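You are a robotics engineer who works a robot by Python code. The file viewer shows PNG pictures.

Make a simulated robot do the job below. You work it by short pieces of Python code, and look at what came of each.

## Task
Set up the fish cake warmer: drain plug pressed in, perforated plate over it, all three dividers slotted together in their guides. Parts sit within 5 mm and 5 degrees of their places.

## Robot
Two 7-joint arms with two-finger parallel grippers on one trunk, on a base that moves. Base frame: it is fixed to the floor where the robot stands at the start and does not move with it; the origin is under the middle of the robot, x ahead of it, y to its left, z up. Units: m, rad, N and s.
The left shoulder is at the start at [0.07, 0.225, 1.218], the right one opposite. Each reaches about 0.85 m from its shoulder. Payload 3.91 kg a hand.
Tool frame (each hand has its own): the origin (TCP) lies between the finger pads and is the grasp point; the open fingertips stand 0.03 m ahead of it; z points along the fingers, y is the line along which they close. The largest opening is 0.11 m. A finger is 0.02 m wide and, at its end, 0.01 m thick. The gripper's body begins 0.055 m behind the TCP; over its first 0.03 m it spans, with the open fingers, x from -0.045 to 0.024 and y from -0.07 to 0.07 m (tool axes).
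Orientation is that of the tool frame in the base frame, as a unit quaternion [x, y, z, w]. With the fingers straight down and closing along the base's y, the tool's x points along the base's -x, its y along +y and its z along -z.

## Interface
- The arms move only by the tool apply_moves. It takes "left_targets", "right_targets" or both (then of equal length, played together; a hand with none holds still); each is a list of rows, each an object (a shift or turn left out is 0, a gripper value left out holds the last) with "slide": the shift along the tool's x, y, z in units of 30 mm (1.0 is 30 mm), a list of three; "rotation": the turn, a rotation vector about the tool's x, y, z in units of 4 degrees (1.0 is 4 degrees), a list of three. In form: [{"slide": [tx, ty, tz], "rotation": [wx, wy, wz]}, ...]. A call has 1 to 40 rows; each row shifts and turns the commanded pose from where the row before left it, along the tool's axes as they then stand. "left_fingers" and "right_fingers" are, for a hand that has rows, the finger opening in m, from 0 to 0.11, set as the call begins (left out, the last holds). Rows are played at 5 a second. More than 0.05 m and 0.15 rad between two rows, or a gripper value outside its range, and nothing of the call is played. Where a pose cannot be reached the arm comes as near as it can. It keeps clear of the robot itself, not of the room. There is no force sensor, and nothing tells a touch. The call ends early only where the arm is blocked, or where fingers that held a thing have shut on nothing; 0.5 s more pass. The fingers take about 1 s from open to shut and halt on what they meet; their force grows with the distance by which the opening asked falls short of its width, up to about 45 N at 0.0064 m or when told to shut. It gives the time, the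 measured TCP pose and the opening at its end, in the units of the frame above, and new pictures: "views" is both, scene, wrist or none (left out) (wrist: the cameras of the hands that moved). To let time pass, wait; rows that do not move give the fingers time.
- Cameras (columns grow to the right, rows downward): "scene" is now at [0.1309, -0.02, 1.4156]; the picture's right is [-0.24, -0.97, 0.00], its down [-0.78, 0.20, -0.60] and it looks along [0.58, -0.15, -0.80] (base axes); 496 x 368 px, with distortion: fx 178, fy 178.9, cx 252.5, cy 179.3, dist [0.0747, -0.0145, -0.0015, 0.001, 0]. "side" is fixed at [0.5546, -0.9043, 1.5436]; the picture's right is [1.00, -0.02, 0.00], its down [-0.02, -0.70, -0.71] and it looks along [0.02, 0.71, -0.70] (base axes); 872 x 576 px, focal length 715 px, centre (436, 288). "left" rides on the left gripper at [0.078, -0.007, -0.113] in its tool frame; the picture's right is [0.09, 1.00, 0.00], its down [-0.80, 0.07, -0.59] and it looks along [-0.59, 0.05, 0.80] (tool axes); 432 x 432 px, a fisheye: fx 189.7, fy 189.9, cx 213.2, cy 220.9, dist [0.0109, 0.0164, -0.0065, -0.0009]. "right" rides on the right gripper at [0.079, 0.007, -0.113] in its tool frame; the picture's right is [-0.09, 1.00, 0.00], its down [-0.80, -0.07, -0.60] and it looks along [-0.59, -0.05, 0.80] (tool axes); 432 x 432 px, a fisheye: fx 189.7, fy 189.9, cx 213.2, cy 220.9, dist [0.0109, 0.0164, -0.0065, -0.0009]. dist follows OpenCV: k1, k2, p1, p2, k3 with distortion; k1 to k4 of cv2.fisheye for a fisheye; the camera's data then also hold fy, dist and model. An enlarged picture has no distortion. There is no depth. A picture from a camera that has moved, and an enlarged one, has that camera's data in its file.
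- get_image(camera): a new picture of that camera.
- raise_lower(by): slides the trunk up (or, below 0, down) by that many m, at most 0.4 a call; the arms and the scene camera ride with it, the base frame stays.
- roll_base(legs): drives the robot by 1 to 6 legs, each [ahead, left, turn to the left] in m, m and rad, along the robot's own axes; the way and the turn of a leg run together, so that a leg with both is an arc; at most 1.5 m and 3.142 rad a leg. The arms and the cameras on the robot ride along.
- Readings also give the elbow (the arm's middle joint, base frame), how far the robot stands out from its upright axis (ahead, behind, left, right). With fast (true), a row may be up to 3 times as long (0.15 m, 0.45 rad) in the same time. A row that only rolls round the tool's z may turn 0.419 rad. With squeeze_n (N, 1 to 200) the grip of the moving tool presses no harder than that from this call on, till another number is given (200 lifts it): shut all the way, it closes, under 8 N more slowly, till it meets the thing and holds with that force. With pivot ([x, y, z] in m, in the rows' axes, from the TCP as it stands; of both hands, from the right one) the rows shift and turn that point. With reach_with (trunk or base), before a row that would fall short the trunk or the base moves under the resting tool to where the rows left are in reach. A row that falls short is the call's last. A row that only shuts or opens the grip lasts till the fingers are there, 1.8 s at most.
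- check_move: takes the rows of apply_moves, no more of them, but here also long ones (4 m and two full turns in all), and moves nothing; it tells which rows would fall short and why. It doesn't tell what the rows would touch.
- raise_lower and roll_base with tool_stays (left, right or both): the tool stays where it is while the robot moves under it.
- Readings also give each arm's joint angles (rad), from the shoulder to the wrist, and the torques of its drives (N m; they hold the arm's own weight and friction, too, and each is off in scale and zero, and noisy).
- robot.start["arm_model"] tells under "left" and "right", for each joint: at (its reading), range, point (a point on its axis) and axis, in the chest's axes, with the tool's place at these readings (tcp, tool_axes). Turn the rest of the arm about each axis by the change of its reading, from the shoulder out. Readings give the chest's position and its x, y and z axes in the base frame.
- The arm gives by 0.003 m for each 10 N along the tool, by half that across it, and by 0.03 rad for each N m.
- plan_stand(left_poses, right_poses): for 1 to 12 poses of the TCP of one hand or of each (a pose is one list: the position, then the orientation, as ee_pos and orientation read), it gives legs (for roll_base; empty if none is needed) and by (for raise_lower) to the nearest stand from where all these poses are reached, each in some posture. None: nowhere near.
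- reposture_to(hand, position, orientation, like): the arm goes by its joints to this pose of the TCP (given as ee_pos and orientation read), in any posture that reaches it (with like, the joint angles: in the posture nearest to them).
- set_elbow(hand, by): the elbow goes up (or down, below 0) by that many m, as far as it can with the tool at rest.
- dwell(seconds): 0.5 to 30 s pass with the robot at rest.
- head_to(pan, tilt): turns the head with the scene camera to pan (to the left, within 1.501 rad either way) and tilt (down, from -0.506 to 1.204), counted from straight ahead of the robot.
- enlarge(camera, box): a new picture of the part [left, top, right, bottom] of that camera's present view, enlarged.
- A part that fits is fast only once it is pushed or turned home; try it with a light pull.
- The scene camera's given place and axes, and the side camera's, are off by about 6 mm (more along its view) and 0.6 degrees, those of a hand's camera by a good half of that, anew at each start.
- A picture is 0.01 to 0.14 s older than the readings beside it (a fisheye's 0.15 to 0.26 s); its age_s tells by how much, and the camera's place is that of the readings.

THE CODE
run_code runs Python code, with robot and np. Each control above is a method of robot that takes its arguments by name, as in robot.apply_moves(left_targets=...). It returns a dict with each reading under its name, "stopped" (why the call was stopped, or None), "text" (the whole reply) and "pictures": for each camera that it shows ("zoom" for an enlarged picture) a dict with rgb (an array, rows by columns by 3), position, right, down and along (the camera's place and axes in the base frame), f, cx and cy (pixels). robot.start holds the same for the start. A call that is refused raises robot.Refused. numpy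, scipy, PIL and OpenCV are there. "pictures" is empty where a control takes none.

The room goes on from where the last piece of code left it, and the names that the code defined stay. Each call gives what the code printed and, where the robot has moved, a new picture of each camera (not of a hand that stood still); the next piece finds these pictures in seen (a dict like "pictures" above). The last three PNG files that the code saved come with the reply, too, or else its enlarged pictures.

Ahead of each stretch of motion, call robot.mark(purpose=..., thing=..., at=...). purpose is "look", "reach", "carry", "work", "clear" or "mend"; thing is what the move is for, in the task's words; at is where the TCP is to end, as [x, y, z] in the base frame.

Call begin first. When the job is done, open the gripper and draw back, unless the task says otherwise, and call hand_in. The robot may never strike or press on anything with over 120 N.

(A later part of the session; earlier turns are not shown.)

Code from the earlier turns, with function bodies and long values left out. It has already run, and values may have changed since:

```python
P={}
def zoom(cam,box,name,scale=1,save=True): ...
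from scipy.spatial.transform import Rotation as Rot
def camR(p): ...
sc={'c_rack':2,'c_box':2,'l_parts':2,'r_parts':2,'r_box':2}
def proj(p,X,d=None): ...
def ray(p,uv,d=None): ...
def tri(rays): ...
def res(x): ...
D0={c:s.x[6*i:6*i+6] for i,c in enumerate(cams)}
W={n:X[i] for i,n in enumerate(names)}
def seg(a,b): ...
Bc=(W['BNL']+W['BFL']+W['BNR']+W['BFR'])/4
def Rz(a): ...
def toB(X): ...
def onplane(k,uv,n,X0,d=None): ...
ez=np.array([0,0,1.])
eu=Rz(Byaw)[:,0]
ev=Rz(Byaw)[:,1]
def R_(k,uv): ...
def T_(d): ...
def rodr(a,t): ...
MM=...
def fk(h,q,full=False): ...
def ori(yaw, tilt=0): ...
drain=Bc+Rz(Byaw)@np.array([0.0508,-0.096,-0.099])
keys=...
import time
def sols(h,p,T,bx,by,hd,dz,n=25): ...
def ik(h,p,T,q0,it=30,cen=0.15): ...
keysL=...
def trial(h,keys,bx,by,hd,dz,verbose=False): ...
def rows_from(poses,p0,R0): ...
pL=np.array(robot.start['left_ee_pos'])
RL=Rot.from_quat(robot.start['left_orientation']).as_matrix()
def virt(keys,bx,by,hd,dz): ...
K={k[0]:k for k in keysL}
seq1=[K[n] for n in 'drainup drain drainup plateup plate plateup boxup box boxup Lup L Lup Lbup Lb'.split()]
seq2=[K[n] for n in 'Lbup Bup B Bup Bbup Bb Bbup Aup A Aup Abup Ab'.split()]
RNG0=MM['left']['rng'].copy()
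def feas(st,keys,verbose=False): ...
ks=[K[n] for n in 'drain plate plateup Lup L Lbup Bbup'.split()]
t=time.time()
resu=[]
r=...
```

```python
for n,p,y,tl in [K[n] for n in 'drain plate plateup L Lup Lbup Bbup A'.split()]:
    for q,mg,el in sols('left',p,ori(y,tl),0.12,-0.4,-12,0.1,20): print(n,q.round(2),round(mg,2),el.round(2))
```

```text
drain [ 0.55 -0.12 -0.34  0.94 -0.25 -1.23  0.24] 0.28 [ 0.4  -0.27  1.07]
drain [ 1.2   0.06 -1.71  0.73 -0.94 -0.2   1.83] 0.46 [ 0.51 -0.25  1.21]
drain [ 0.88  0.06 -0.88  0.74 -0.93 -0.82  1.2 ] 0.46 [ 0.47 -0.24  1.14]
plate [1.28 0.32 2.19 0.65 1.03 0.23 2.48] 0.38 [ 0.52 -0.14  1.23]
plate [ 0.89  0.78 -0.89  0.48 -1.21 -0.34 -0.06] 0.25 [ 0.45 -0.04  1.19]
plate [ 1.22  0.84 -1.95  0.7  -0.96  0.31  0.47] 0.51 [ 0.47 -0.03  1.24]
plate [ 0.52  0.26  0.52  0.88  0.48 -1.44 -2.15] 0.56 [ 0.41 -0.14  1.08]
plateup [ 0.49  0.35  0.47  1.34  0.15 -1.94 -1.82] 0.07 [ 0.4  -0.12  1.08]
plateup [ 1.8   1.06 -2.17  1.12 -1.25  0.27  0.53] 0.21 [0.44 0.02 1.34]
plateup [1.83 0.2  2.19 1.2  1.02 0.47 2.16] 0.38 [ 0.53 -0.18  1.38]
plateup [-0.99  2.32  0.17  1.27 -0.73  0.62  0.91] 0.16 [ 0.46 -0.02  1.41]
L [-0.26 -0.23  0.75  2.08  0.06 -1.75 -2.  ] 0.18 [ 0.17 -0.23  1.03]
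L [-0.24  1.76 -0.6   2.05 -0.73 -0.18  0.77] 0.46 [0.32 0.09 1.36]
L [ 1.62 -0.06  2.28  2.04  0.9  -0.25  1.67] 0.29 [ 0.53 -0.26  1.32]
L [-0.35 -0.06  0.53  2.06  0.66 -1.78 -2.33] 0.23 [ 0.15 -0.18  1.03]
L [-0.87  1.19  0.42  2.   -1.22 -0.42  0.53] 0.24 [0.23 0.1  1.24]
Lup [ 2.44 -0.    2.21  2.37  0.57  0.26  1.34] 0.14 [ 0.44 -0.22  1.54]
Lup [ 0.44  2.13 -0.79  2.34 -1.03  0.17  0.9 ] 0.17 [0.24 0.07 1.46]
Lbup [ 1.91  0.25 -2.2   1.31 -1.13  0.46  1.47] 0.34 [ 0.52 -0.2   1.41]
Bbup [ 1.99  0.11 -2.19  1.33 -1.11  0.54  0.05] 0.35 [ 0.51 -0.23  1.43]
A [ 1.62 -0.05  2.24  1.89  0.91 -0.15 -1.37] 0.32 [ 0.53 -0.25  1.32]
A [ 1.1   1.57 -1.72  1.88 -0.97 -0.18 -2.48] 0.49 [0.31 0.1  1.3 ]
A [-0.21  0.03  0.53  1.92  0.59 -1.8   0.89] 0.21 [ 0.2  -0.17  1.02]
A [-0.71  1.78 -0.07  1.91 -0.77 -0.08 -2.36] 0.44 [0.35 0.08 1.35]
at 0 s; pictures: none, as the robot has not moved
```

```python
def feas(h,st,keys,verbose=False,flip=False):
    bx,by,hd,dz=st
    C=Rz(np.radians(hd)); c=np.array([bx,by,1.2166+dz])+C@[0.0043,0,0]
    MM[h]['rng']=RNG0.copy()
    if not flip: MM[h]['rng'][1,1]=1.5; MM[h]['rng'][0,0]=0.3
    MM[h]['rng'][6]=[-9,9]
    out=[]
    for n,p,y,t in keys:
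        q0=np.array([-0.4,2.2,0.1,1.6,-1.1,0.4,0.5]) if flip else np.array([1.9,0.6,-2.0,1.5,-1.1,0.3,0.5])
        q,e,mg=ik(h,C.T@(np.array(p)-c),C.T@ori(y,t),q0,26,0.3)
        out.append(mg-10*e)
        if verbose: print(n,q.round(2),round(e,4),round(mg,2),'elbow',(C@fk(h,q,True)[2][3]+c).round(2))
    MM[h]['rng']=RNG0.copy()
    return round(float(min(out)),2),keys[int(np.argmin(out))][0]
KR={k[0]:k for k in keys}
KR['Lup']=('Lup',[0.465,-0.039,1.01],101.4,0)
KR['Bbup']=('Bbup',Bc-ev*0.05+[0,0,0.15],11.4,0)
ks=[KR[n] for n in 'plug plugup drain drainup plate plateup Lup L Lbup Bbup'.split()]
resu=[]
for hd in (-15,-8,0,8,15,22):
  for bx in (0.06,0.1,0.14,0.18):
    for by in (-0.15,-0.1,-0.05,0,0.05):
      if np.hypot(0.413-bx,0.092-by)<0.31: continue
      for dz in (-0.05,0,0.07):
        st=(bx,by,hd,dz)
        resu.append((feas('right',st,ks),st))
resu.sort(reverse=True)
for r in resu[:15]: print(r)
feas('right',resu[0][1],ks,True)
resu2=[]
for hd in (40,50,60,70,80):
  for bx in (0.0,0.05,0.1):
    for by in (-0.2,-0.1,0,0.05):
      for dz in (-0.1,0,0.07):
        st=(bx,by,hd,dz)
        resu2.append((feas('right',st,ks,flip=True),st))
resu2.sort(reverse=True)
for r in resu2[:8]: print(r)
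```

```text
((0.05, 'Bbup'), (0.1, 0.05, 8, 0.07))
((0.04, 'plug'), (0.1, 0, 8, 0.07))
((0.02, 'Bbup'), (0.06, 0.05, 15, 0.07))
((-0.0, 'plate'), (0.06, 0, 15, 0.07))
((-0.0, 'Bbup'), (0.1, 0.05, 15, 0.07))
((-0.0, 'Bbup'), (0.1, 0.05, 0, 0))
((-0.0, 'Bbup'), (0.1, 0, 15, 0.07))
((-0.0, 'Bbup'), (0.1, 0, 8, 0))
((-0.0, 'Bbup'), (0.1, -0.05, 15, 0.07))
((-0.0, 'Bbup'), (0.06, 0.05, 22, 0.07))
((-0.04, 'Bbup'), (0.06, 0, 22, 0.07))
((-0.04, 'Bbup'), (0.06, -0.05, 22, 0.07))
((-0.06, 'Bbup'), (0.1, 0.05, 8, 0))
((-0.07, 'Bbup'), (0.06, -0.05, 15, 0))
((-0.09, 'plate'), (0.06, 0, 8, 0))
plug [ 1.35 -0.21 -2.14  1.16 -1.27 -0.05  1.38] 0.0 0.19 elbow [ 0.47 -0.05  1.21]
plugup [ 1.95 -0.12 -2.18  1.68 -1.16  0.34  1.64] 0.0 0.29 elbow [ 0.47 -0.07  1.39]
drain [ 1.28  0.82 -2.1   0.46 -0.76  0.38 -0.88] 0.0 0.43 elbow [ 0.43 -0.34  1.22]
drainup [ 1.68  1.04 -2.09  0.79 -1.07  0.2  -1.  ] 0.0 0.39 elbow [ 0.4  -0.39  1.3 ]
plate [ 1.35  0.02 -2.15  0.56 -1.05  0.35  0.59] 0.0 0.41 elbow [ 0.49 -0.11  1.21]
plateup [ 1.81  0.18 -2.21  1.04 -1.16  0.5   0.78] 0.0 0.31 elbow [ 0.49 -0.16  1.35]
Lup [ 2.05  0.66 -2.15  2.27 -1.13  0.12  1.47] 0.0 0.24 elbow [ 0.45 -0.3   1.39]
L [ 1.56  0.65 -2.1   2.04 -1.09 -0.24  1.28] 0.0 0.38 elbow [ 0.47 -0.29  1.28]
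Lbup [ 1.97  0.92 -2.33  0.93 -1.37  0.45 -0.09] 0.0 0.1 elbow [ 0.41 -0.36  1.35]
Bbup [ 2.02  1.02 -2.35  0.89 -1.42  0.42  1.32] 0.0 0.05 elbow [ 0.39 -0.39  1.35]
((0.07, 'L'), (0.0, 0, 50, -0.1))
((0.05, 'plugup'), (0.0, -0.1, 60, -0.1))
((0.05, 'L'), (0.0, 0.05, 50, -0.1))
((0.03, 'L'), (0.0, -0.1, 70, -0.1))
((0.02, 'Bbup'), (0.0, -0.2, 70, -0.1))
((0.01, 'plug'), (0.0, -0.1, 70, 0))
((0.01, 'L'), (0.0, 0, 60, -0.1))
((-0.0, 'plug'), (0.0, 0.05, 40, -0.1))
at 0 s; pictures: none, as the robot has not moved
```

```python
K['Lup']=('Lup',[0.465,-0.039,1.01],-78.6,0)
K['Bbup']=('Bbup',Bc-ev*0.05+[0,0,0.15],-168.6,0)
def two(h,KK,b,n1,n2):
    a=max((feas(h,b+(dz,),[KK[n] for n in n1.split()]),dz) for dz in (0,0.05,0.1))
    if a[0][0]<0.05: return (a[0][0],b,a,None)
    c=max((feas(h,b+(dz,),[KK[n] for n in n2.split()]),dz) for dz in (0.1,0.15,0.2))
    return (min(a[0][0],c[0][0]),b,a,c)
t=time.time()
rr=[two('right',KR,(bx,by,hd),'plug drain drainup plate plateup boxup','Lup L Bb Bbup') for hd in (-8,0,8,15) for bx in (0.08,0.11,0.14,0.17) for by in (-0.1,-0.06,-0.02,0.02,0.06) if np.hypot(0.413-bx,0.092-by)>0.30]
rr.sort(key=lambda r:-r[0])
for r in rr[:8]: print(r)
rl=[]
for hd in (-25,-15,-5,5,15):
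  for sx in (0.19,0.22,0.25):
    for sy in (-0.24,-0.2,-0.16,-0.12):
        b=np.array([sx,sy,0])-Rz(np.radians(hd))@[0.07,0.225,0]
        rl.append(two('left',K,(round(float(b[0]),3),round(float(b[1]),3),hd),'drain drainup plate plateup boxup','Lup L Bb Bbup'))
rl.sort(key=lambda r:-r[0])
for r in rl[:20]: print(r)
print(time.time()-t)
```

```text
(0.21, (0.11, 0.06, 8), ((0.21, 'plug'), 0.1), ((0.29, 'Bbup'), 0.2))
(0.19, (0.08, 0.02, 15), ((0.19, 'boxup'), 0.1), ((0.28, 'Bbup'), 0.2))
(0.18, (0.08, 0.06, 15), ((0.18, 'boxup'), 0.1), ((0.28, 'Bbup'), 0.2))
(0.14, (0.08, 0.06, 8), ((0.14, 'boxup'), 0.05), ((0.2, 'Bbup'), 0.15))
(0.13, (0.11, 0.02, 15), ((0.13, 'boxup'), 0.1), ((0.19, 'Bbup'), 0.2))
(0.12, (0.11, 0.06, 15), ((0.12, 'boxup'), 0.1), ((0.22, 'Bbup'), 0.2))
(0.11, (0.11, 0.02, 8), ((0.11, 'plug'), 0.05), ((0.29, 'Bbup'), 0.2))
(0.1, (0.11, -0.02, 15), ((0.1, 'plug'), 0.1), ((0.18, 'Bbup'), 0.2))
(0.13, (0.211, -0.475, 15), ((0.22, 'drain'), 0.05), ((0.13, 'Bb'), 0.2))
(0.11, (0.181, -0.475, 15), ((0.16, 'plateup'), 0), ((0.11, 'Bb'), 0.1))
(0.1, (0.14, -0.47, 5), ((0.12, 'plateup'), 0), ((0.1, 'Lup'), 0.2))
(0.09, (0.14, -0.43, 5), ((0.15, 'plateup'), 0), ((0.09, 'Bb'), 0.15))
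(0.08, (0.241, -0.435, 15), ((0.16, 'drainup'), 0), ((0.08, 'Lup'), 0.15))
(0.07, (0.17, -0.43, 5), ((0.21, 'plateup'), 0.05), ((0.07, 'Lup'), 0.2))
(0.07, (0.2, -0.39, 5), ((0.18, 'drain'), 0.05), ((0.07, 'Bb'), 0.2))
(0.07, (0.241, -0.475, 15), ((0.26, 'drain'), 0.1), ((0.07, 'Lup'), 0.2))
(0.06, (0.17, -0.39, 5), ((0.12, 'drain'), 0), ((0.06, 'Lup'), 0.1))
(0.05, (0.211, -0.435, 15), ((0.11, 'drain'), 0), ((0.05, 'Bb'), 0.1))
(0.04, (0.2, -0.35, 5), ((0.04, 'drain'), 0), None)
(0.03, (0.14, -0.39, 5), ((0.03, 'drain'), 0), None)
(0.03, (0.241, -0.395, 15), ((0.03, 'drainup'), 0), None)
(0.02, (0.161, -0.338, -5), ((0.17, 'drain'), 0.05), ((0.02, 'Lup'), 0.2))
(0.01, (0.101, -0.338, -5), ((0.01, 'drainup'), 0), None)
(0.01, (0.181, -0.435, 15), ((0.01, 'drain'), 0.05), None)
(-0.0, (0.101, -0.418, -5), ((0.17, 'plateup'), 0.05), ((-0.0, 'Lup'), 0.2))
(0.0, (0.101, -0.378, -5), ((0.16, 'drain'), 0.05), ((0.0, 'Lup'), 0.15))
(-0.0, (0.131, -0.378, -5), ((0.19, 'plateup'), 0.05), ((-0.0, 'Lup'), 0.2))
(-0.0, (0.131, -0.338, -5), ((0.11, 'drain'), 0), ((-0.0, 'Lup'), 0.1))
12.052780866622925
at 0 s; pictures: none, as the robot has not moved
```

```python
P['s0']=robot.start['pictures']['side']
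for uv,z in [((293,410),0.25),((293,410),0.2),((300,445),0.12),((300,445),0.17),((250,348),0.25),((245,530),0.25),((38,458),0.25),((340,362),0)]: print(uv,z,onplane('s0',uv,ez,np.array([0,0,z])))
for st in [(0.11,0.02,8),(0.12,0.0,10),(0.1,0.03,10)]:
    for dz in (0.03,0.06): print(st,dz,feas('right',st+(dz,),[KR[n] for n in 'plug plugup drain drainup plate plateup boxup box'.split()],dz==0.06))
    print(feas('right',st+(0.18,),[KR[n] for n in 'L Lup Lbup Lb Abup Ab Bbup Bb'.split()],True))
```

```text
(293, 410) 0.25 [0.2625 0.0341 0.25  ]
(293, 410) 0.2 [0.2511 0.0704 0.2   ]
(300, 445) 0.12 [0.2618 0.0296 0.12  ]
(300, 445) 0.17 [ 0.2722 -0.0032  0.17  ]
(250, 348) 0.25 [0.1378 0.2139 0.25  ]
(245, 530) 0.25 [ 0.2068 -0.2445  0.25  ]
(38, 458) 0.25 [-0.2482 -0.0816  0.25  ]
(340, 362) 0 [0.3151 0.3765 0.    ]
(0.11, 0.02, 8) 0.03 (0.09, 'boxup')
plug [ 1.34 -0.3  -2.12  1.08 -1.3  -0.03  1.39] 0.0 0.11 elbow [ 0.47 -0.05  1.2 ]
plugup [ 1.97 -0.2  -2.15  1.62 -1.17  0.4   1.66] 0.0 0.2 elbow [ 0.47 -0.08  1.38]
drain [ 1.37  0.96 -2.04  0.77 -0.81  0.18 -0.85] 0.0 0.53 elbow [ 0.42 -0.4   1.23]
drainup [ 1.76  1.11 -2.1   1.   -1.11  0.1  -0.91] 0.0 0.36 elbow [ 0.39 -0.43  1.3 ]
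plate [ 1.37 -0.02 -2.14  0.6  -1.07  0.33  0.64] 0.0 0.39 elbow [ 0.5  -0.13  1.21]
plateup [ 1.83  0.12 -2.21  1.05 -1.16  0.52  0.84] 0.0 0.31 elbow [ 0.5  -0.17  1.34]
boxup [ 1.99  1.14 -2.26  1.29 -1.33  0.25  0.07] 0.0 0.14 elbow [ 0.38 -0.44  1.32]
box [ 1.55  1.08 -2.09  1.15 -1.08  0.2   0.07] 0.0 0.39 elbow [ 0.4  -0.42  1.27]
(0.11, 0.02, 8) 0.06 (0.11, 'plug')
L [ 1.21  0.5  -2.04  1.73 -0.97 -0.4   1.12] 0.0 0.49 elbow [ 0.48 -0.29  1.29]
Lup [ 1.64  0.53 -2.11  2.07 -1.09 -0.18  1.42] 0.0 0.37 elbow [ 0.49 -0.29  1.41]
Lbup [ 1.69  0.97 -2.15  1.03 -1.18  0.3   0.04] 0.0 0.29 elbow [ 0.43 -0.4   1.41]
Lb [ 1.38  0.85 -2.07  0.81 -1.    0.33  0.03] 0.0 0.47 elbow [ 0.44 -0.37  1.35]
Abup [ 1.81  1.13 -2.18  1.41 -1.2   0.16 -1.35] 0.0 0.26 elbow [ 0.39 -0.43  1.42]
Ab [ 1.46  1.02 -2.09  1.23 -0.97  0.14 -1.37] 0.0 0.48 elbow [ 0.41 -0.41  1.37]
Bbup [ 1.72  1.1  -2.15  1.03 -1.22  0.28  1.48] 0.0 0.25 elbow [ 0.4  -0.43  1.41]
Bb [ 1.35  0.96 -2.02  0.8  -1.01  0.32  1.47] 0.0 0.46 elbow [ 0.42 -0.4   1.35]
(0.25, 'Bbup')
(0.12, 0.0, 10) 0.03 (0.05, 'boxup')
plug [ 1.33 -0.32 -2.11  1.06 -1.31 -0.02  1.42] 0.0 0.08 elbow [ 0.47 -0.05  1.2 ]
plugup [ 1.97 -0.22 -2.14  1.61 -1.18  0.42  1.71] 0.0 0.18 elbow [ 0.48 -0.08  1.38]
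drain [ 1.39  1.08 -2.03  0.96 -0.81  0.09 -0.8 ] 0.0 0.42 elbow [ 0.42 -0.43  1.24]
drainup [ 1.82  1.22 -2.11  1.15 -1.13  0.03 -0.85] 0.0 0.28 elbow [ 0.39 -0.46  1.3 ]
plate [ 1.39  0.04 -2.1   0.7  -1.07  0.27  0.71] 0.0 0.39 elbow [ 0.52 -0.15  1.21]
plateup [ 1.85  0.15 -2.2   1.12 -1.15  0.5   0.91] 0.0 0.32 elbow [ 0.52 -0.19  1.35]
boxup [ 2.05  1.23 -2.27  1.42 -1.35  0.19  0.13] 0.0 0.11 elbow [ 0.38 -0.46  1.32]
box [ 1.58  1.17 -2.09  1.28 -1.08  0.14  0.12] 0.0 0.33 elbow [ 0.41 -0.45  1.27]
(0.12, 0.0, 10) 0.06 (0.08, 'plug')
L [ 1.2   0.48 -2.04  1.74 -0.98 -0.42  1.19] 0.0 0.48 elbow [ 0.5  -0.29  1.29]
Lup [ 1.63  0.5  -2.11  2.09 -1.1  -0.19  1.5 ] 0.0 0.37 elbow [ 0.52 -0.29  1.41]
Lbup [ 1.72  1.07 -2.15  1.18 -1.18  0.24  0.11] 0.0 0.28 elbow [ 0.43 -0.43  1.41]
Lb [ 1.41  0.96 -2.06  0.99 -0.99  0.24  0.1 ] 0.0 0.47 elbow [ 0.45 -0.41  1.36]
Abup [ 1.84  1.21 -2.18  1.52 -1.22  0.11 -1.29] 0.0 0.25 elbow [ 0.39 -0.46  1.42]
Ab [ 1.47  1.1  -2.09  1.34 -0.97  0.09 -1.31] 0.0 0.4 elbow [ 0.42 -0.44  1.37]
Bbup [ 1.76  1.21 -2.15  1.19 -1.23  0.21  1.54] 0.0 0.23 elbow [ 0.4  -0.46  1.41]
Bb [ 1.36  1.08 -1.99  0.99 -1.    0.23  1.54] 0.0 0.42 elbow [ 0.42 -0.44  1.36]
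(0.23, 'Bbup')
(0.1, 0.03, 10) 0.03 (0.07, 'boxup')
plug [ 1.37 -0.23 -2.14  1.15 -1.27 -0.01  1.41] 0.0 0.17 elbow [ 0.47 -0.05  1.21]
plugup [ 1.98 -0.13 -2.18  1.66 -1.16  0.39  1.66] 0.0 0.27 elbow [ 0.47 -0.08  1.38]
drain [ 1.34  0.97 -2.04  0.69 -0.8   0.24 -0.87] 0.0 0.52 elbow [ 0.42 -0.38  1.23]
drainup [ 1.75  1.13 -2.1   0.93 -1.11  0.13 -0.95] 0.0 0.36 elbow [ 0.39 -0.41  1.29]
plate [ 1.38  0.06 -2.13  0.63 -1.06  0.32  0.63] 0.0 0.4 elbow [ 0.5  -0.13  1.21]
plateup [ 1.83  0.19 -2.21  1.07 -1.16  0.51  0.82] 0.0 0.3 elbow [ 0.5  -0.17  1.34]
boxup [ 1.99  1.17 -2.27  1.24 -1.34  0.25  0.01] 0.0 0.13 elbow [ 0.38 -0.42  1.32]
box [ 1.54  1.11 -2.09  1.1  -1.08  0.23  0.03] 0.0 0.39 elbow [ 0.4  -0.41  1.26]
(0.1, 0.03, 10) 0.06 (0.13, 'boxup')
L [ 1.21  0.58 -2.03  1.75 -0.96 -0.4   1.09] 0.0 0.51 elbow [ 0.47 -0.28  1.3 ]
Lup [ 1.63  0.62 -2.11  2.08 -1.1  -0.19  1.38] 0.0 0.36 elbow [ 0.49 -0.29  1.4 ]
Lbup [ 1.67  0.99 -2.16  0.97 -1.18  0.32 -0.  ] 0.0 0.28 elbow [ 0.42 -0.39  1.41]
Lb [ 1.37  0.86 -2.08  0.74 -0.99  0.37 -0.  ] 0.0 0.47 elbow [ 0.44 -0.36  1.35]
Abup [ 1.81  1.17 -2.18  1.37 -1.21  0.17 -1.39] 0.0 0.25 elbow [ 0.38 -0.42  1.42]
Ab [ 1.45  1.06 -2.08  1.19 -0.97  0.16 -1.4 ] 0.0 0.44 elbow [ 0.41 -0.4   1.37]
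Bbup [ 1.71  1.11 -2.15  0.96 -1.22  0.31  1.43] 0.0 0.24 elbow [ 0.4  -0.41  1.41]
Bb [ 1.33  0.97 -2.04  0.72 -1.    0.38  1.45] 0.0 0.47 elbow [ 0.42 -0.38  1.34]
(0.24, 'Bbup')
at 0 s; pictures: none, as the robot has not moved
```

```python
plug=np.array([0.497,0.122,0.7875])
robot.mark(purpose='reach',thing='drain plug',at=[0.497,0.128,0.803])
r=robot.roll_base(legs=[[0.1066,0.0167,0.157]]); print(r['text'])
r=robot.raise_lower(by=0.06); print(r['text'])
last=r
def chest(r): return np.array(r['chest position']),Rot.from_matrix(np.array(r['chest axes']).T).as_matrix()
def pose(r,h): return np.array(r[h+'_ee_pos']),Rot.from_quat(r[h+'_orientation']).as_matrix()
c,C=chest(r)
q0=np.array(r['right_joint angles'])
for tgt,y,tl in [([0.5,0.0,1.08],101.4,0),([0.5,-0.1,1.12],70,0),([0.49,0.12,1.03],101.4,15)]:
    q1,e,mg=ik('right',C.T@(np.array(tgt)-c),C.T@ori(y,tl),np.array([2.0,0.3,-2.1,1.8,-1.1,0.3,1.6]),40,0.3)
    print(tgt,q1.round(2),e,mg)
    for s_ in np.linspace(0,1,7):
        p,T=fk('right',q0+(q1-q0)*s_); print('  ',(C@p+c).round(3),(C@T)[:,2].round(2))
```

```text
t: 2.0
left_ee_pos: [0.6177, 0.2289, 1.1733]
left_orientation: [-0.077, 0.997, 0.0, -0.001]
left_gripper_width: 0.11
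left_joint angles: [2.375, 0.243, -2.178, 1.319, -1.463, 0.833, 2.447]
left_joint torques: [16.87, 0.76, 6.0, -5.48, -0.11, -0.09, 0.14]
left_elbow: [0.3381, 0.3468, 1.4223]
right_ee_pos: [0.5795, -0.1626, 1.1728]
right_orientation: [-0.079, 0.997, 0.001, -0.001]
right_gripper_width: 0.11
right_joint angles: [-0.339, 2.499, 0.641, 1.873, -1.335, 0.836, 2.445]
right_joint torques: [11.64, 3.75, 5.25, -5.72, -0.07, -0.15, 0.29]
right_elbow: [0.3295, -0.3388, 1.4454]
trunk travel left (down, up): [-0.713, 0.227]
robot x, y, heading: [0.1036, 0.0276, 0.153]
stands out: [0.593, 0.265, 0.36, 0.476]
chest position: [0.1079, 0.0263, 1.2187]
chest axes: [[0.9878, 0.1555, -0.0045], [-0.1555, 0.9878, 0.0005], [0.0046, 0.0002, 1.0]]
head pan, tilt: [-0.248, 0.925]
t: 3.3
left_ee_pos: [0.6171, 0.2297, 1.2331]
left_orientation: [-0.077, 0.997, 0.0, -0.001]
left_gripper_width: 0.11
left_joint angles: [2.375, 0.243, -2.18, 1.319, -1.459, 0.833, 2.447]
left_joint torques: [16.98, 0.46, 6.0, -5.64, -0.12, 0.06, 0.11]
left_elbow: [0.3356, 0.3464, 1.4824]
right_ee_pos: [0.5792, -0.1628, 1.2332]
right_orientation: [-0.079, 0.997, 0.001, -0.002]
right_gripper_width: 0.11
right_joint angles: [-0.339, 2.501, 0.641, 1.871, -1.333, 0.836, 2.445]
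right_joint torques: [11.66, 4.66, 4.66, -5.89, -0.12, 0.06, 0.2]
right_elbow: [0.3297, -0.3389, 1.5063]
trunk travel left (down, up): [-0.773, 0.167]
robot x, y, heading: [0.1035, 0.0276, 0.153]
stands out: [0.594, 0.265, 0.36, 0.476]
chest position: [0.1089, 0.0256, 1.2772]
chest axes: [[0.9879, 0.1553, -0.0044], [-0.1553, 0.9879, 0.0007], [0.0044, 0.0, 1.0]]
head pan, tilt: [-0.248, 0.925]
[0.5, 0.0, 1.08] [ 2.29  0.45 -2.11  2.12 -1.07  0.44  1.56] 1.2647242713114501e-12 0.39258828291142045
   [ 0.575 -0.161  1.236] [ 0.  0. -1.]
   [ 0.57  -0.277  1.235] [ 0.14  0.24 -0.96]
   [ 0.566 -0.271  1.178] [ 0.16  0.53 -0.83]
   [ 0.569 -0.158  1.143] [ 0.03  0.73 -0.69]
   [ 0.535 -0.024  1.138] [-0.19  0.7  -0.69]
   [0.485 0.042 1.113] [-0.24  0.43 -0.87]
   [0.5  0.   1.08] [-0. -0. -1.]
[0.5, -0.1, 1.12] [ 2.49  0.79 -2.21  2.25 -1.24  0.51  1.85] 2.8266283084009475e-12 0.22861718725297098
   [ 0.575 -0.161  1.236] [ 0.  0. -1.]
   [ 0.559 -0.282  1.244] [ 0.13  0.18 -0.97]
   [ 0.542 -0.293  1.193] [ 0.16  0.44 -0.88]
   [ 0.541 -0.209  1.154] [ 0.06  0.64 -0.77]
   [ 0.522 -0.103  1.143] [-0.11  0.63 -0.77]
   [ 0.493 -0.055  1.129] [-0.16  0.39 -0.91]
   [ 0.5  -0.1   1.12] [-0. -0. -1.]
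[0.49, 0.12, 1.03] [ 2.17 -0.21 -2.12  1.66 -1.14  0.58  1.7 ] 2.1750956515698294e-11 0.18959006629323638
   [ 0.575 -0.161  1.236] [ 0.  0. -1.]
   [ 0.582 -0.282  1.226] [ 0.13  0.37 -0.92]
   [ 0.592 -0.248  1.152] [ 0.1   0.72 -0.69]
   [ 0.592 -0.082  1.122] [-0.16  0.86 -0.48]
   [0.521 0.094 1.126] [-0.48  0.69 -0.55]
   [0.441 0.165 1.079] [-0.46  0.25 -0.85]
   [0.49 0.12 1.03] [ 0.05 -0.25 -0.97]
at 3 s; pictures: scene, right, left, side
```

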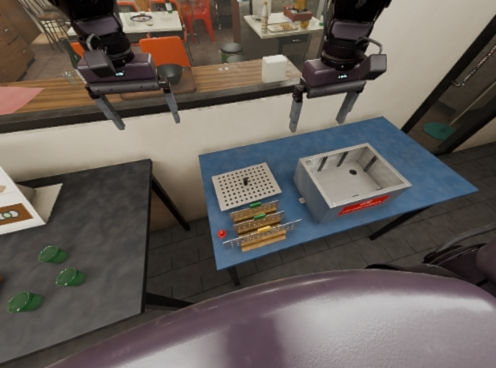

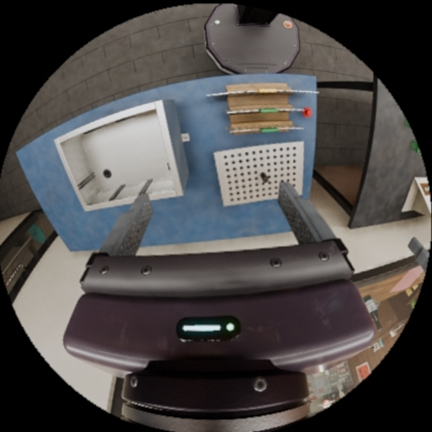

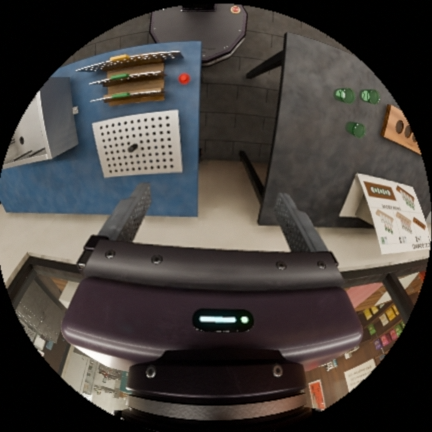

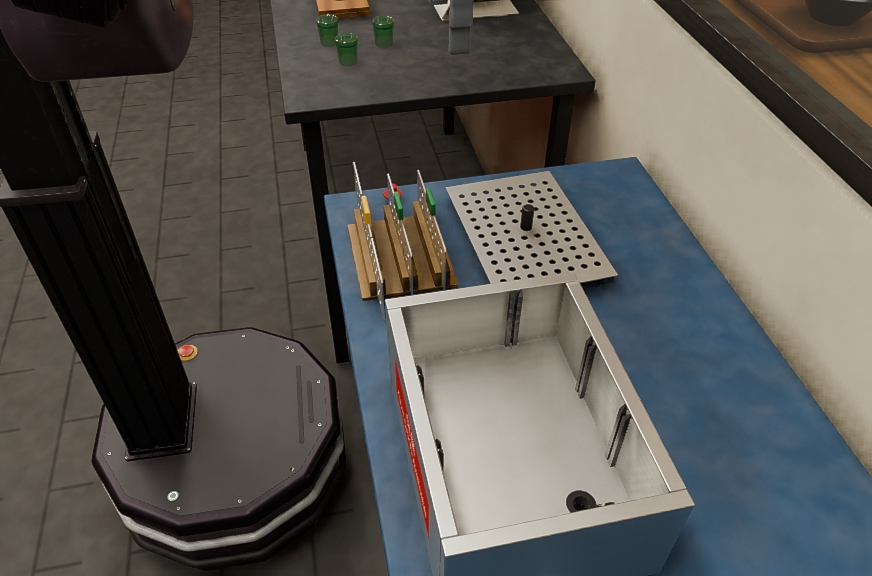

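```python
HP={}  # hand pose for each picture
for k in ('r_parts','r_box','r_plug','s_grip','c_grip'): HP[k]=pose(robot.start,'right')
def Z(cam,box,name,scale=2,save=True):
    p=zoom(cam,box,name,scale,save); sc[name]=scale; HP[name]=pose(last,'right'); return p
Z('right',[50,92,195,218],'r_box2'); Z('right',[200,78,325,210],'r_parts2'); Z('scene',[290,138,416,232],'c_box2')
for k in ('r_box2','r_parts2','c_box2'):
    print(k,{n:(proj(P[k],W[n],D0[k[0]])[0]*2).round(0).tolist() for n in (['BNL','BFL','BNR','BFR','drain','bolt'] if 'box' in k else ['Ll','Lr','Al','Ar','Bl','Br','PNL','PNR','PFR','plugtop','knobtop'])})
```

```text
r_box2 1.70 times; it has an f, cx and cy of its own (432, 432, 3) 321.6 462.9 400.9
r_parts2 2.23 times; it has an f, cx and cy of its own (432, 432, 3) 423.8 55.4 456.3
c_box2 3.98 times; it has an f, cx and cy of its own (369, 496, 3) 708.1 -135.4 161.9
r_box2 {'BNL': [722.0, 317.0], 'BFL': [825.0, 714.0], 'BNR': [164.0, 413.0], 'BFR': [418.0, 765.0], 'drain': [520.0, 621.0], 'bolt': [827.0, 498.0]}
r_parts2 {'Ll': [742.0, 148.0], 'Lr': [76.0, 262.0], 'Al': [611.0, 304.0], 'Ar': [181.0, 373.0], 'Bl': [590.0, 424.0], 'Br': [190.0, 484.0], 'PNL': [578.0, 505.0], 'PNR': [116.0, 596.0], 'PFR': [163.0, 848.0], 'plugtop': [645.0, 317.0], 'knobtop': [359.0, 721.0]}
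c_box2 {'BNL': [337.0, 542.0], 'BFL': [97.0, 161.0], 'BNR': [938.0, 369.0], 'BFR': [614.0, 42.0], 'drain': [508.0, 267.0], 'bolt': [118.0, 488.0]}
at 3 s; pictures: r_box2.png, r_parts2.png, c_box2.png
```

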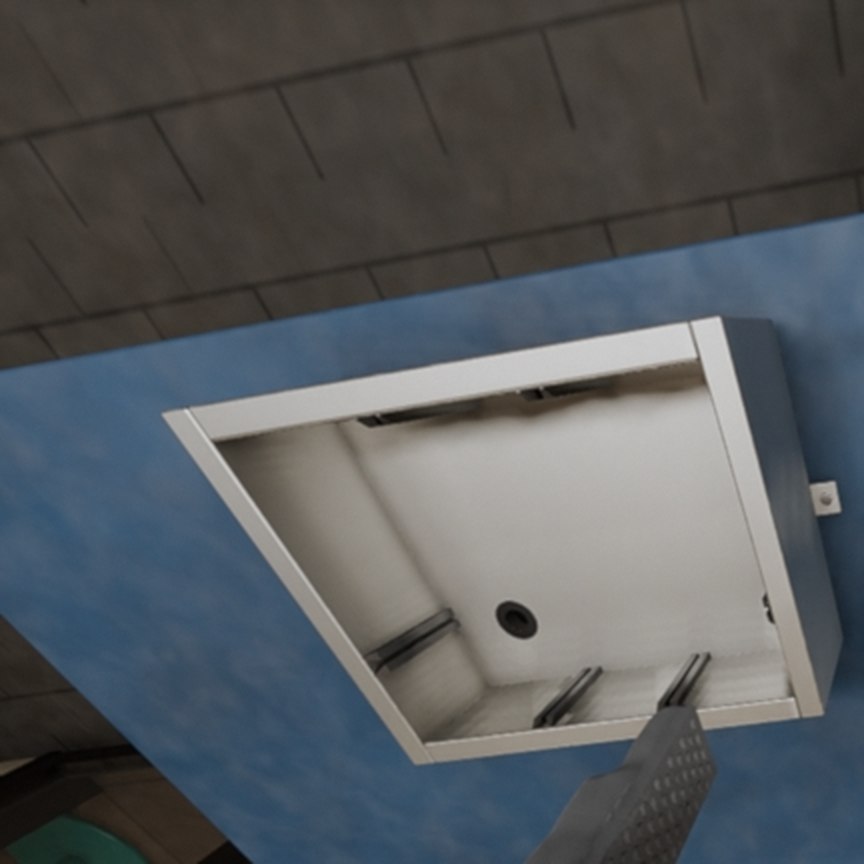

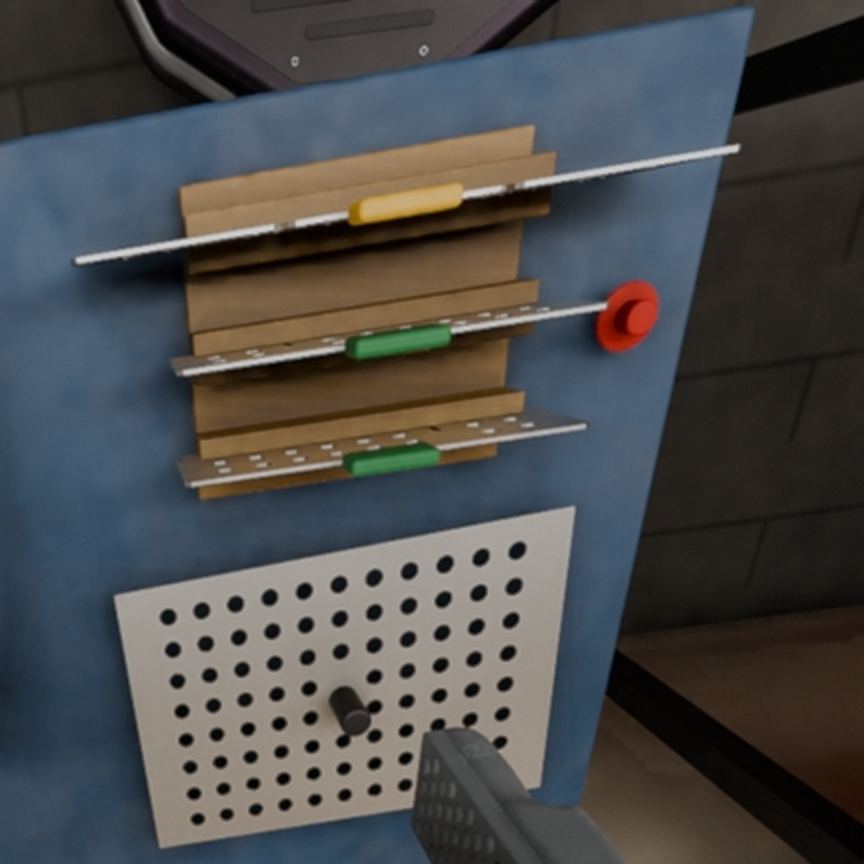

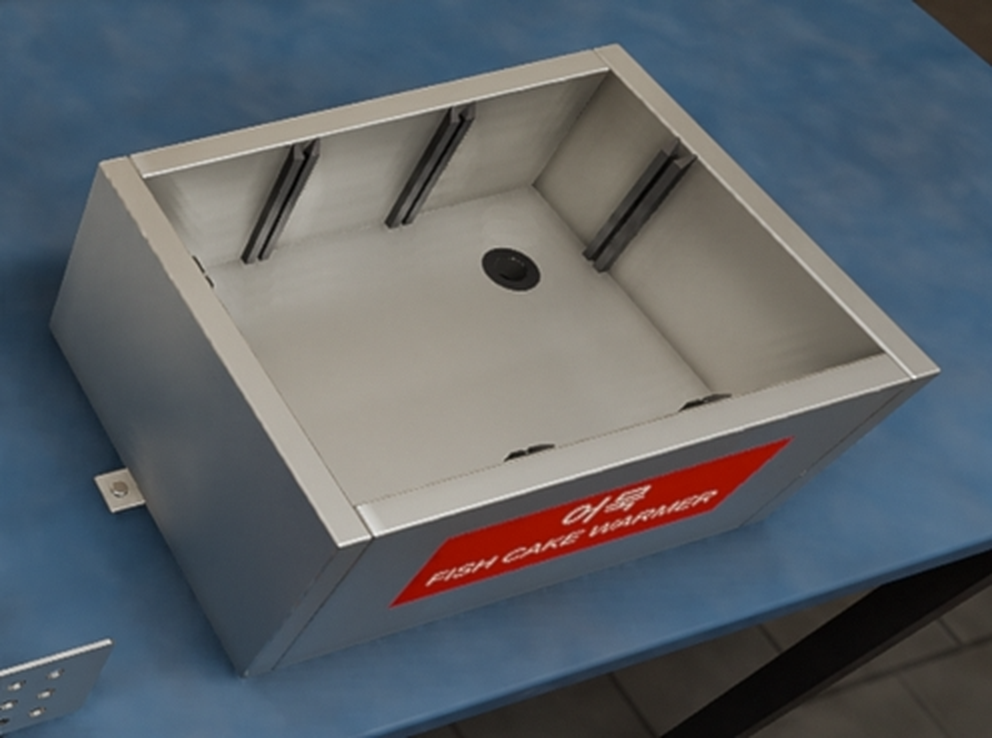

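```python
CMD={h:pose(last,h) for h in ('left','right')}
def path_poses(p0,R0,wps,step=0.04,rstep=0.12,blend=0.03,ease=True):
    # wps: list of (p,R); corners rounded, speed eased at both ends
    ps=[np.array(p0,float)]+[np.array(w[0],float) for w in wps]; Rs=[R0]+[w[1] for w in wps]
    rv=[Rot.from_matrix(Rs[i+1]@Rs[i].T).as_rotvec() for i in range(len(wps))]
    L=np.array([max(np.linalg.norm(ps[i+1]-ps[i])/step,np.linalg.norm(rv[i])/rstep,1e-6) for i in range(len(wps))]); S=np.r_[0,np.cumsum(L)]
    def lin(s):
        i=min(max(np.searchsorted(S,s,'right')-1,0),len(L)-1); a=(s-S[i])/L[i]
        return ps[i]+(ps[i+1]-ps[i])*a,Rot.from_rotvec(rv[i]*a).as_matrix()@Rs[i]
    def at(s):
        p,R=lin(s)
        for j in range(1,len(L)):
            b=min(blend/step,L[j-1]/2,L[j]/2)
            if abs(s-S[j])<b:
                a=(s-S[j]+b)/(2*b); p=(1-a)**2*lin(S[j]-b)[0]+2*a*(1-a)*ps[j]+a*a*lin(S[j]+b)[0]
        return p,R
    n=1
    while True:
        w=np.array([min(1,(i+1)*0.4,(n-i)*0.35) for i in range(n)]) if ease else np.ones(n)
        if w.sum()>=S[-1]: break
        n+=1
    return [at(s) for s in np.cumsum(w)/w.sum()*S[-1]]
def go(wps,h='right',step=0.04,rstep=0.12,blend=0.03,fingers=None,check=True,ease=True,hold=0,**kw):
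    global last
    p0,R0=CMD[h]; poses=path_poses(p0,R0,wps,step,rstep,blend,ease); rows=rows_from(poses,p0,R0)+[{}]*hold
    if check:
        c=robot.check_move(**{h+'_targets':rows})
        if 'row ' in c['text'] and 'short' in c['text']:
            print('NOT PLAYED:',c['text']); return None
    a={h+'_targets':rows}
    if fingers is not None: a[h+'_fingers']=fingers
    r=robot.apply_moves(**a,**kw); last=r; CMD[h]=poses[-1]
    report(r,h,len(rows))
    if r['stopped']: CMD[h]=pose(r,h); print(r['text'])
    return r
def report(r,h='right',n=0):
    p,R=pose(r,h)
    print('t',r['t'],'rows',n,'stop',r['stopped'],'pos',p,'err mm',((p-CMD[h][0])*1000).round(1),'rot deg',np.degrees(Rot.from_matrix(R@CMD[h][1].T).as_rotvec()).round(2),'w',r[h+'_gripper_width'],'\n  q',r[h+'_joint angles'],'tau',r[h+'_joint torques'],'chest',r['chest position'])
robot.mark(purpose='clear',thing='idle left hand, out of the way to the drain plug',at=[0.56,0.43,1.14])
r=go([([0.56,0.43,1.14],CMD['left'][1])],'left')
if r is not None:
    robot.mark(purpose='reach',thing='drain plug',at=[0.497,0.128,0.803])
    tgt=[0.49,0.125,0.99]; T=ori(101.4,15); c,C=chest(last)
    q1,e,mg=ik('right',C.T@(np.array(tgt)-c),C.T@T,np.array([2.0,-0.1,-2.1,1.7,-1.1,0.4,1.6]),40,0.3); print(q1,e,mg)
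    try:
        last=robot.reposture_to(hand='right',position=tgt,orientation=[float(a) for a in Rot.from_matrix(T).as_quat()],like=[float(a) for a in q1])
        CMD['right']=(np.array(tgt),T); report(last); print(last['text'])
    except robot.Refused as ex: print('refused',ex)
```

```text
t 5.8 rows 8 stop None pos [0.5594 0.4302 1.1398] err mm [-0.6  0.2 -0.2] rot deg [-0.11 -0.01  0.  ] w 0.11 
  q [2.463, 0.724, -2.52, 1.613, -1.279, 0.609, 2.238] tau [14.72, -5.08, 7.42, -4.51, -0.15, 0.02, 0.16] chest [0.1075, 0.0265, 1.2788]
[ 2.0241 -0.2334 -2.1357  1.596  -1.1697  0.4699  1.684 ] 2.7212145928337405e-11 0.16803475587790642
t 12.3 rows 0 stop None pos [0.4905 0.1249 0.9891] err mm [ 0.5 -0.1 -0.9] rot deg [-0.06  0.36  0.09] w 0.11 
  q [1.991, -0.208, -2.089, 1.6, -1.229, 0.435, 1.667] tau [14.76, 4.16, 5.15, -3.24, -0.65, -0.05, 0.23] chest [0.107, 0.0283, 1.2778]
t: 12.3
left_ee_pos: [0.5592, 0.4306, 1.1394]
left_orientation: [-0.077, 0.997, -0.001, -0.001]
left_gripper_width: 0.11
left_joint angles: [2.463, 0.723, -2.517, 1.616, -1.281, 0.607, 2.243]
left_joint torques: [14.7, -5.51, 7.39, -4.59, -0.07, 0.01, 0.16]
left_elbow: [0.2635, 0.4719, 1.4499]
right_ee_pos: [0.4905, 0.1249, 0.9891]
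right_orientation: [0.768, -0.627, 0.099, 0.085]
right_gripper_width: 0.11
right_joint angles: [1.991, -0.208, -2.089, 1.6, -1.229, 0.435, 1.667]
right_joint torques: [14.76, 4.16, 5.15, -3.24, -0.65, -0.05, 0.23]
right_elbow: [0.4602, -0.0676, 1.388]
trunk travel left (down, up): [-0.773, 0.167]
robot x, y, heading: [0.1035, 0.0276, 0.153]
stands out: [0.566, 0.265, 0.498, 0.288]
chest position: [0.107, 0.0283, 1.2778]
chest axes: [[0.9879, 0.1553, -0.0042], [-0.1553, 0.9879, -0.0019], [0.0039, 0.0025, 1.0]]
head pan, tilt: [-0.248, 0.925]
at 12 s; pictures: scene, right, left, side
```

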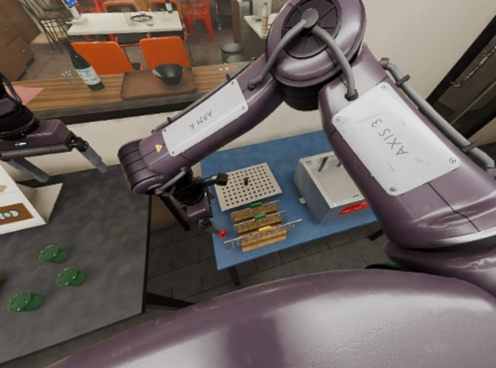

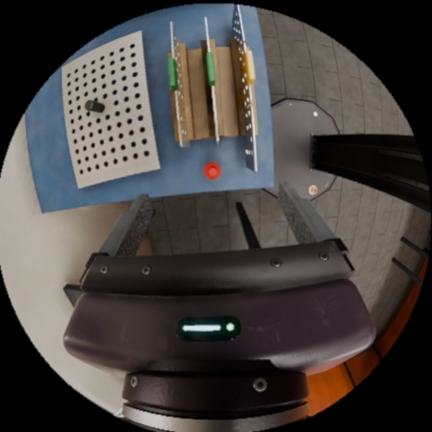

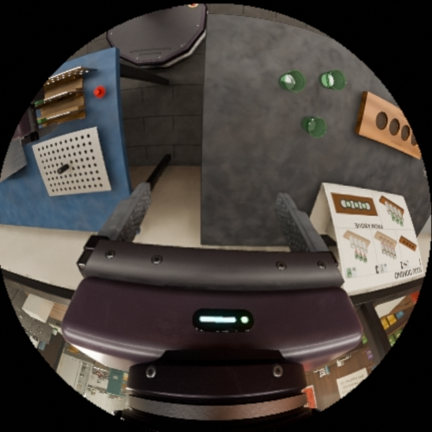

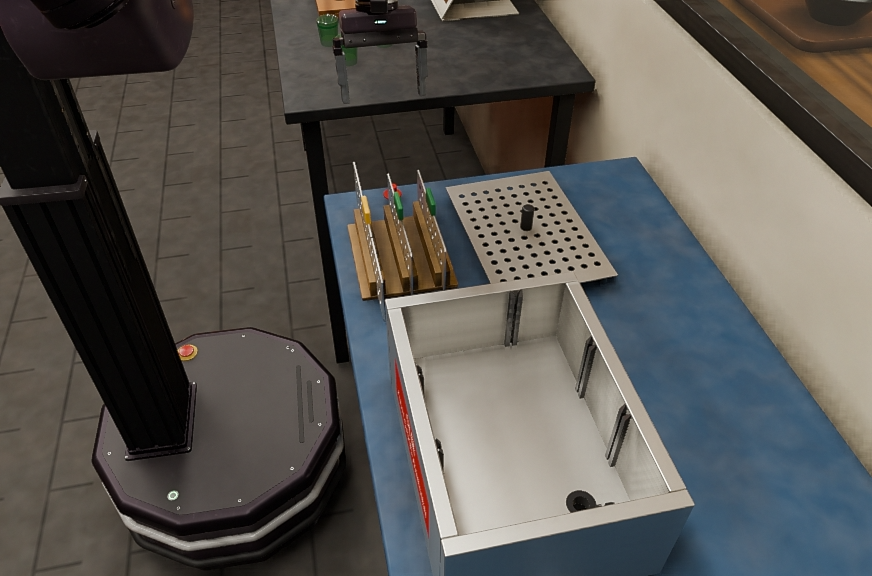

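```python
Z('right',[125,95,305,245],'r3a'); Z('side',[320,0,440,110],'s3',1.5); Z('right',[150,15,275,185],'r3b')
print(robot.check_move(right_targets=rows_from([(np.array(KR[n][1]),ori(KR[n][2],KR[n][3])) for n in 'plug plugup drainup drain drainup plateup plate plateup boxup box boxup'.split()],*CMD['right']))['text'])
for k in ('r3a','r3b'):
    print(k,{n:(proj(P[k],W[n],D0[k[0]])[0]*2).round(0).tolist() for n in ['Ll','Lr','Al','Ar','Bl','Br','PNL','PNR','plugtop','TNL','rackNL']})
```

```text
r3a 1.88 times; it has an f, cx and cy of its own (432, 432, 3) 356.3 210.7 342.7
s3 5.24 times; it has an f, cx and cy of its own (576, 872, 3) 3745.3 729.2 1508.1
r3b 1.32 times; it has an f, cx and cy of its own (432, 432, 3) 250.8 217.8 479.7
every row is in reach
r3a {'Ll': [582.0, 496.0], 'Lr': [577.0, -921.0], 'Al': [436.0, 375.0], 'Ar': [367.0, -555.0], 'Bl': [292.0, 390.0], 'Br': [162.0, -519.0], 'PNL': [209.0, 480.0], 'PNR': [-21.0, -470.0], 'plugtop': [415.0, 500.0], 'TNL': [658.0, 553.0], 'rackNL': [601.0, 335.0]}
r3b {'Ll': [549.0, 826.0], 'Lr': [545.0, -172.0], 'Al': [446.0, 741.0], 'Ar': [397.0, 86.0], 'Bl': [344.0, 751.0], 'Br': [253.0, 111.0], 'PNL': [286.0, 815.0], 'PNR': [124.0, 146.0], 'plugtop': [431.0, 829.0], 'TNL': [602.0, 866.0], 'rackNL': [562.0, 713.0]}
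at 12 s; pictures: scene, side, r3a.png, s3.png, r3b.png
```

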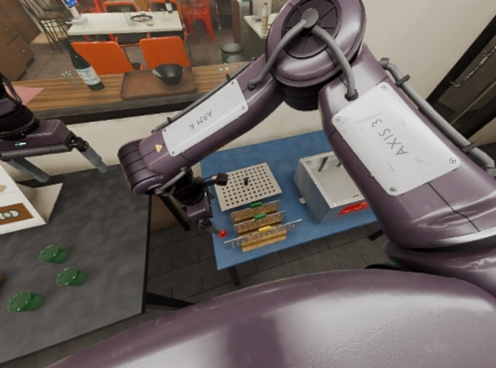

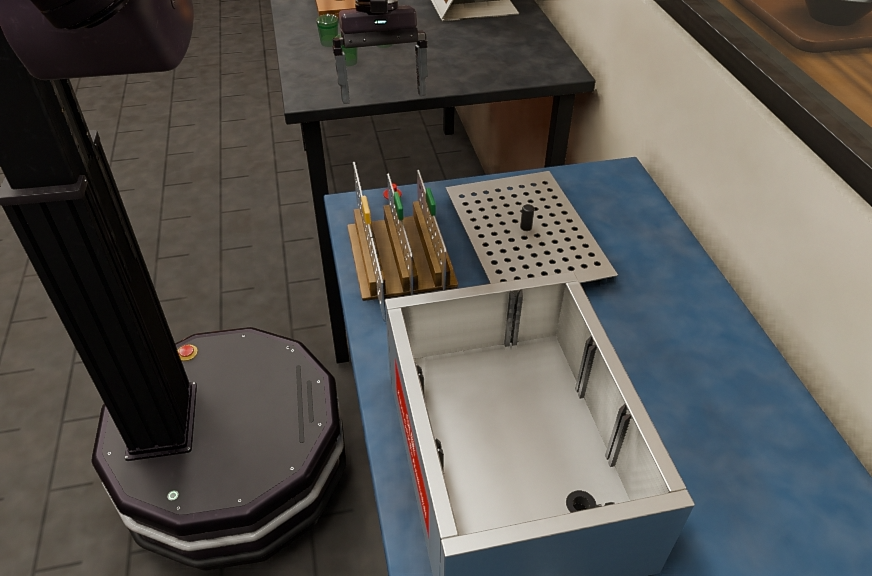

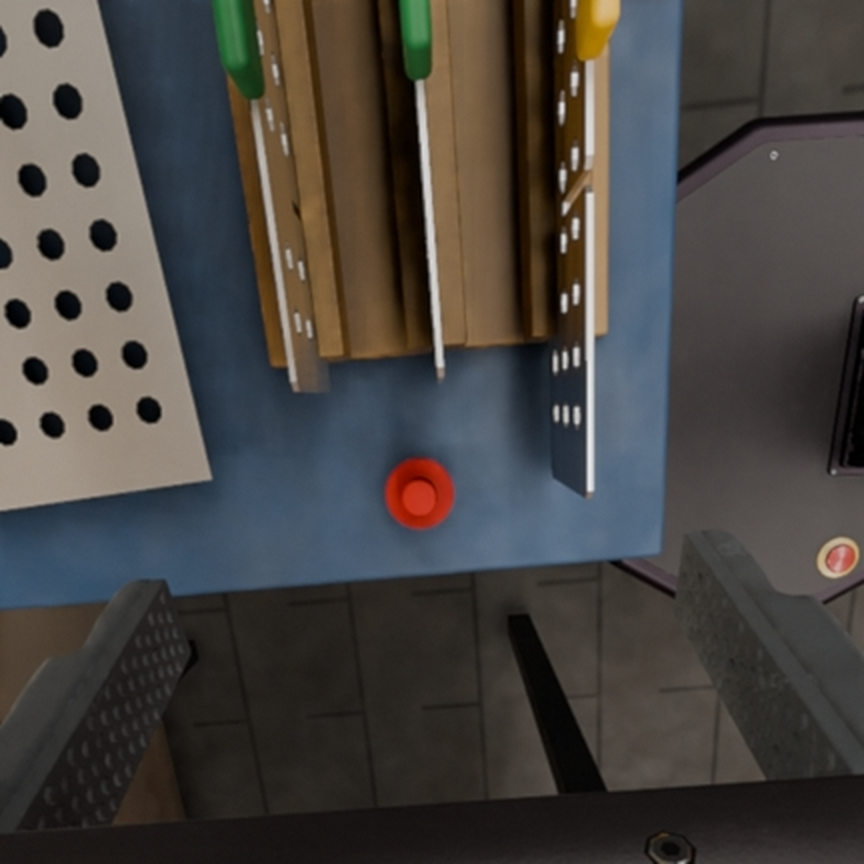

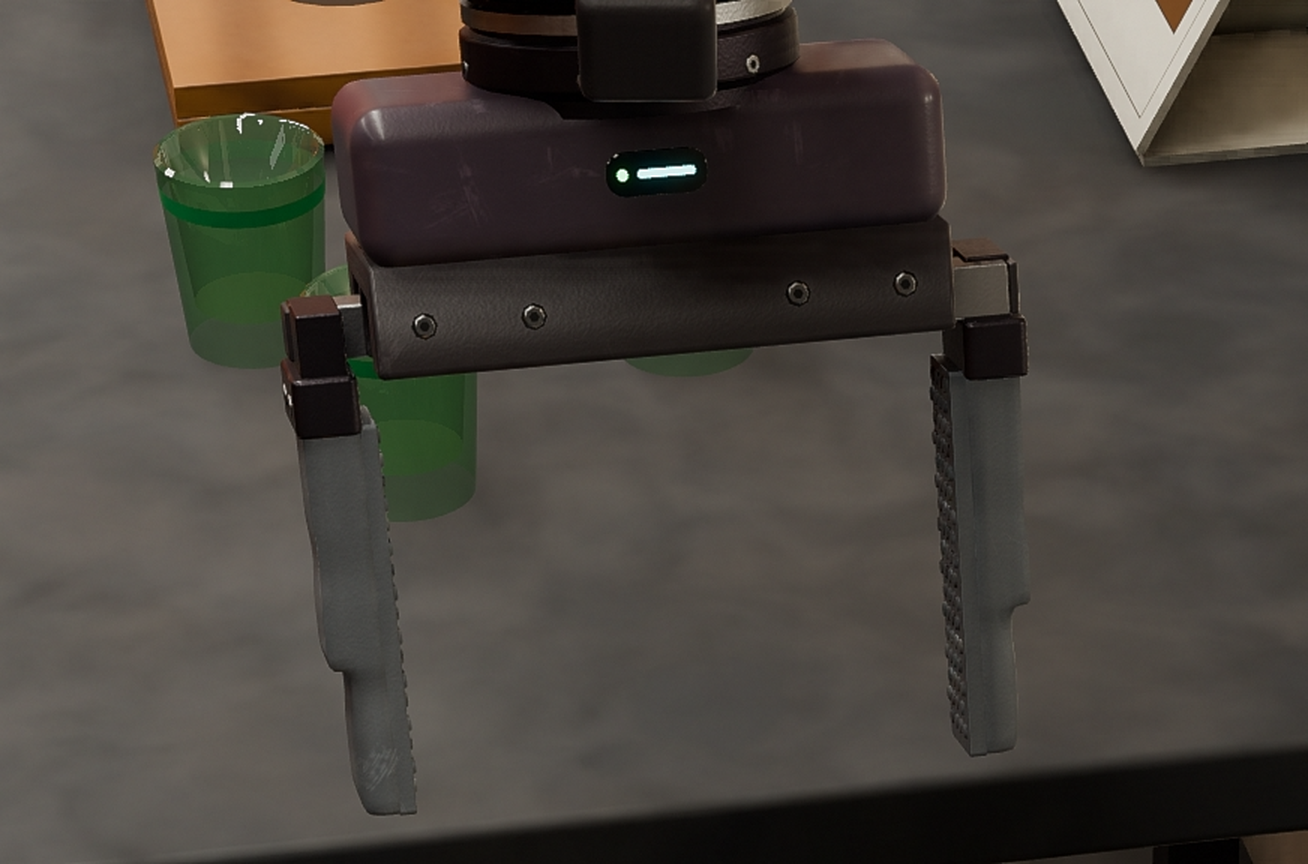

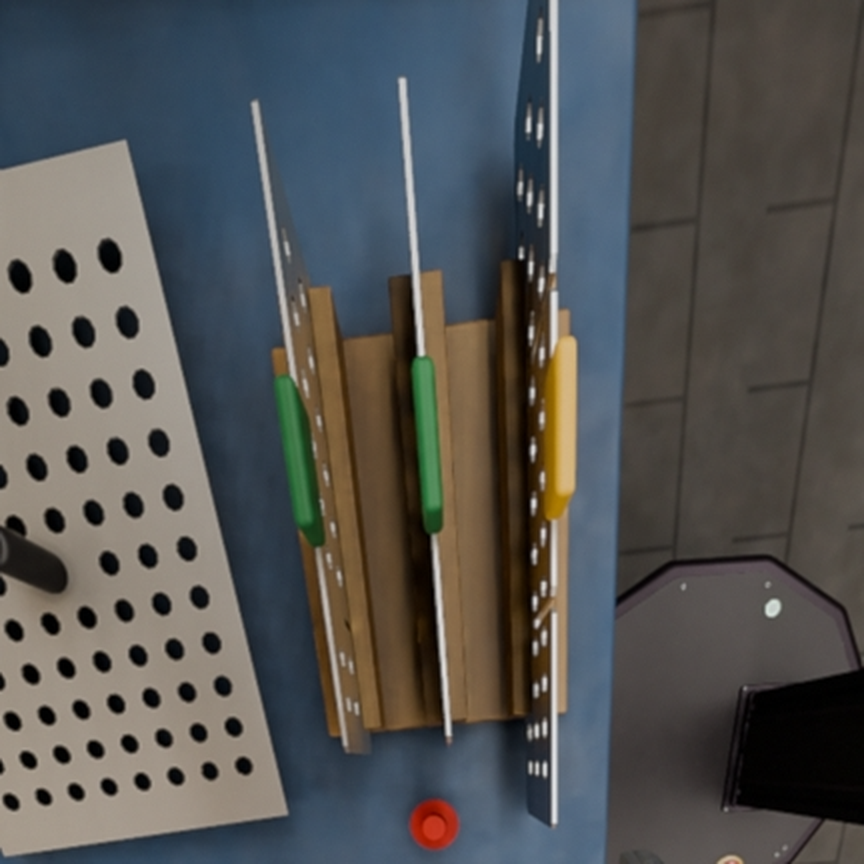

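```python
for k in ('r_box','r_box2','r3a','r3b'):
    p,R=HP[k]; print(k,R.T@(P[k]['position']-p),np.degrees(Rot.from_matrix(R.T@camR(P[k])).as_rotvec()))
Z('right',[85,160,345,345],'r_self',3)
```

```text
r_box [ 0.0783  0.0072 -0.1124] [-27.5908 -30.0871  91.3491]
r_box2 [ 0.0776  0.008  -0.1132] [-27.5732 -30.2727  91.6257]
r3a [ 0.0768  0.0078 -0.113 ] [-27.5161 -30.2407  91.5025]
r3b [ 0.0768  0.0078 -0.113 ] [-27.5161 -30.2407  91.5025]
r_self 1.17 times; it has an f, cx and cy of its own (432, 432, 3) 222.1 211.5 156.2
at 12 s; pictures: r_self.png
```

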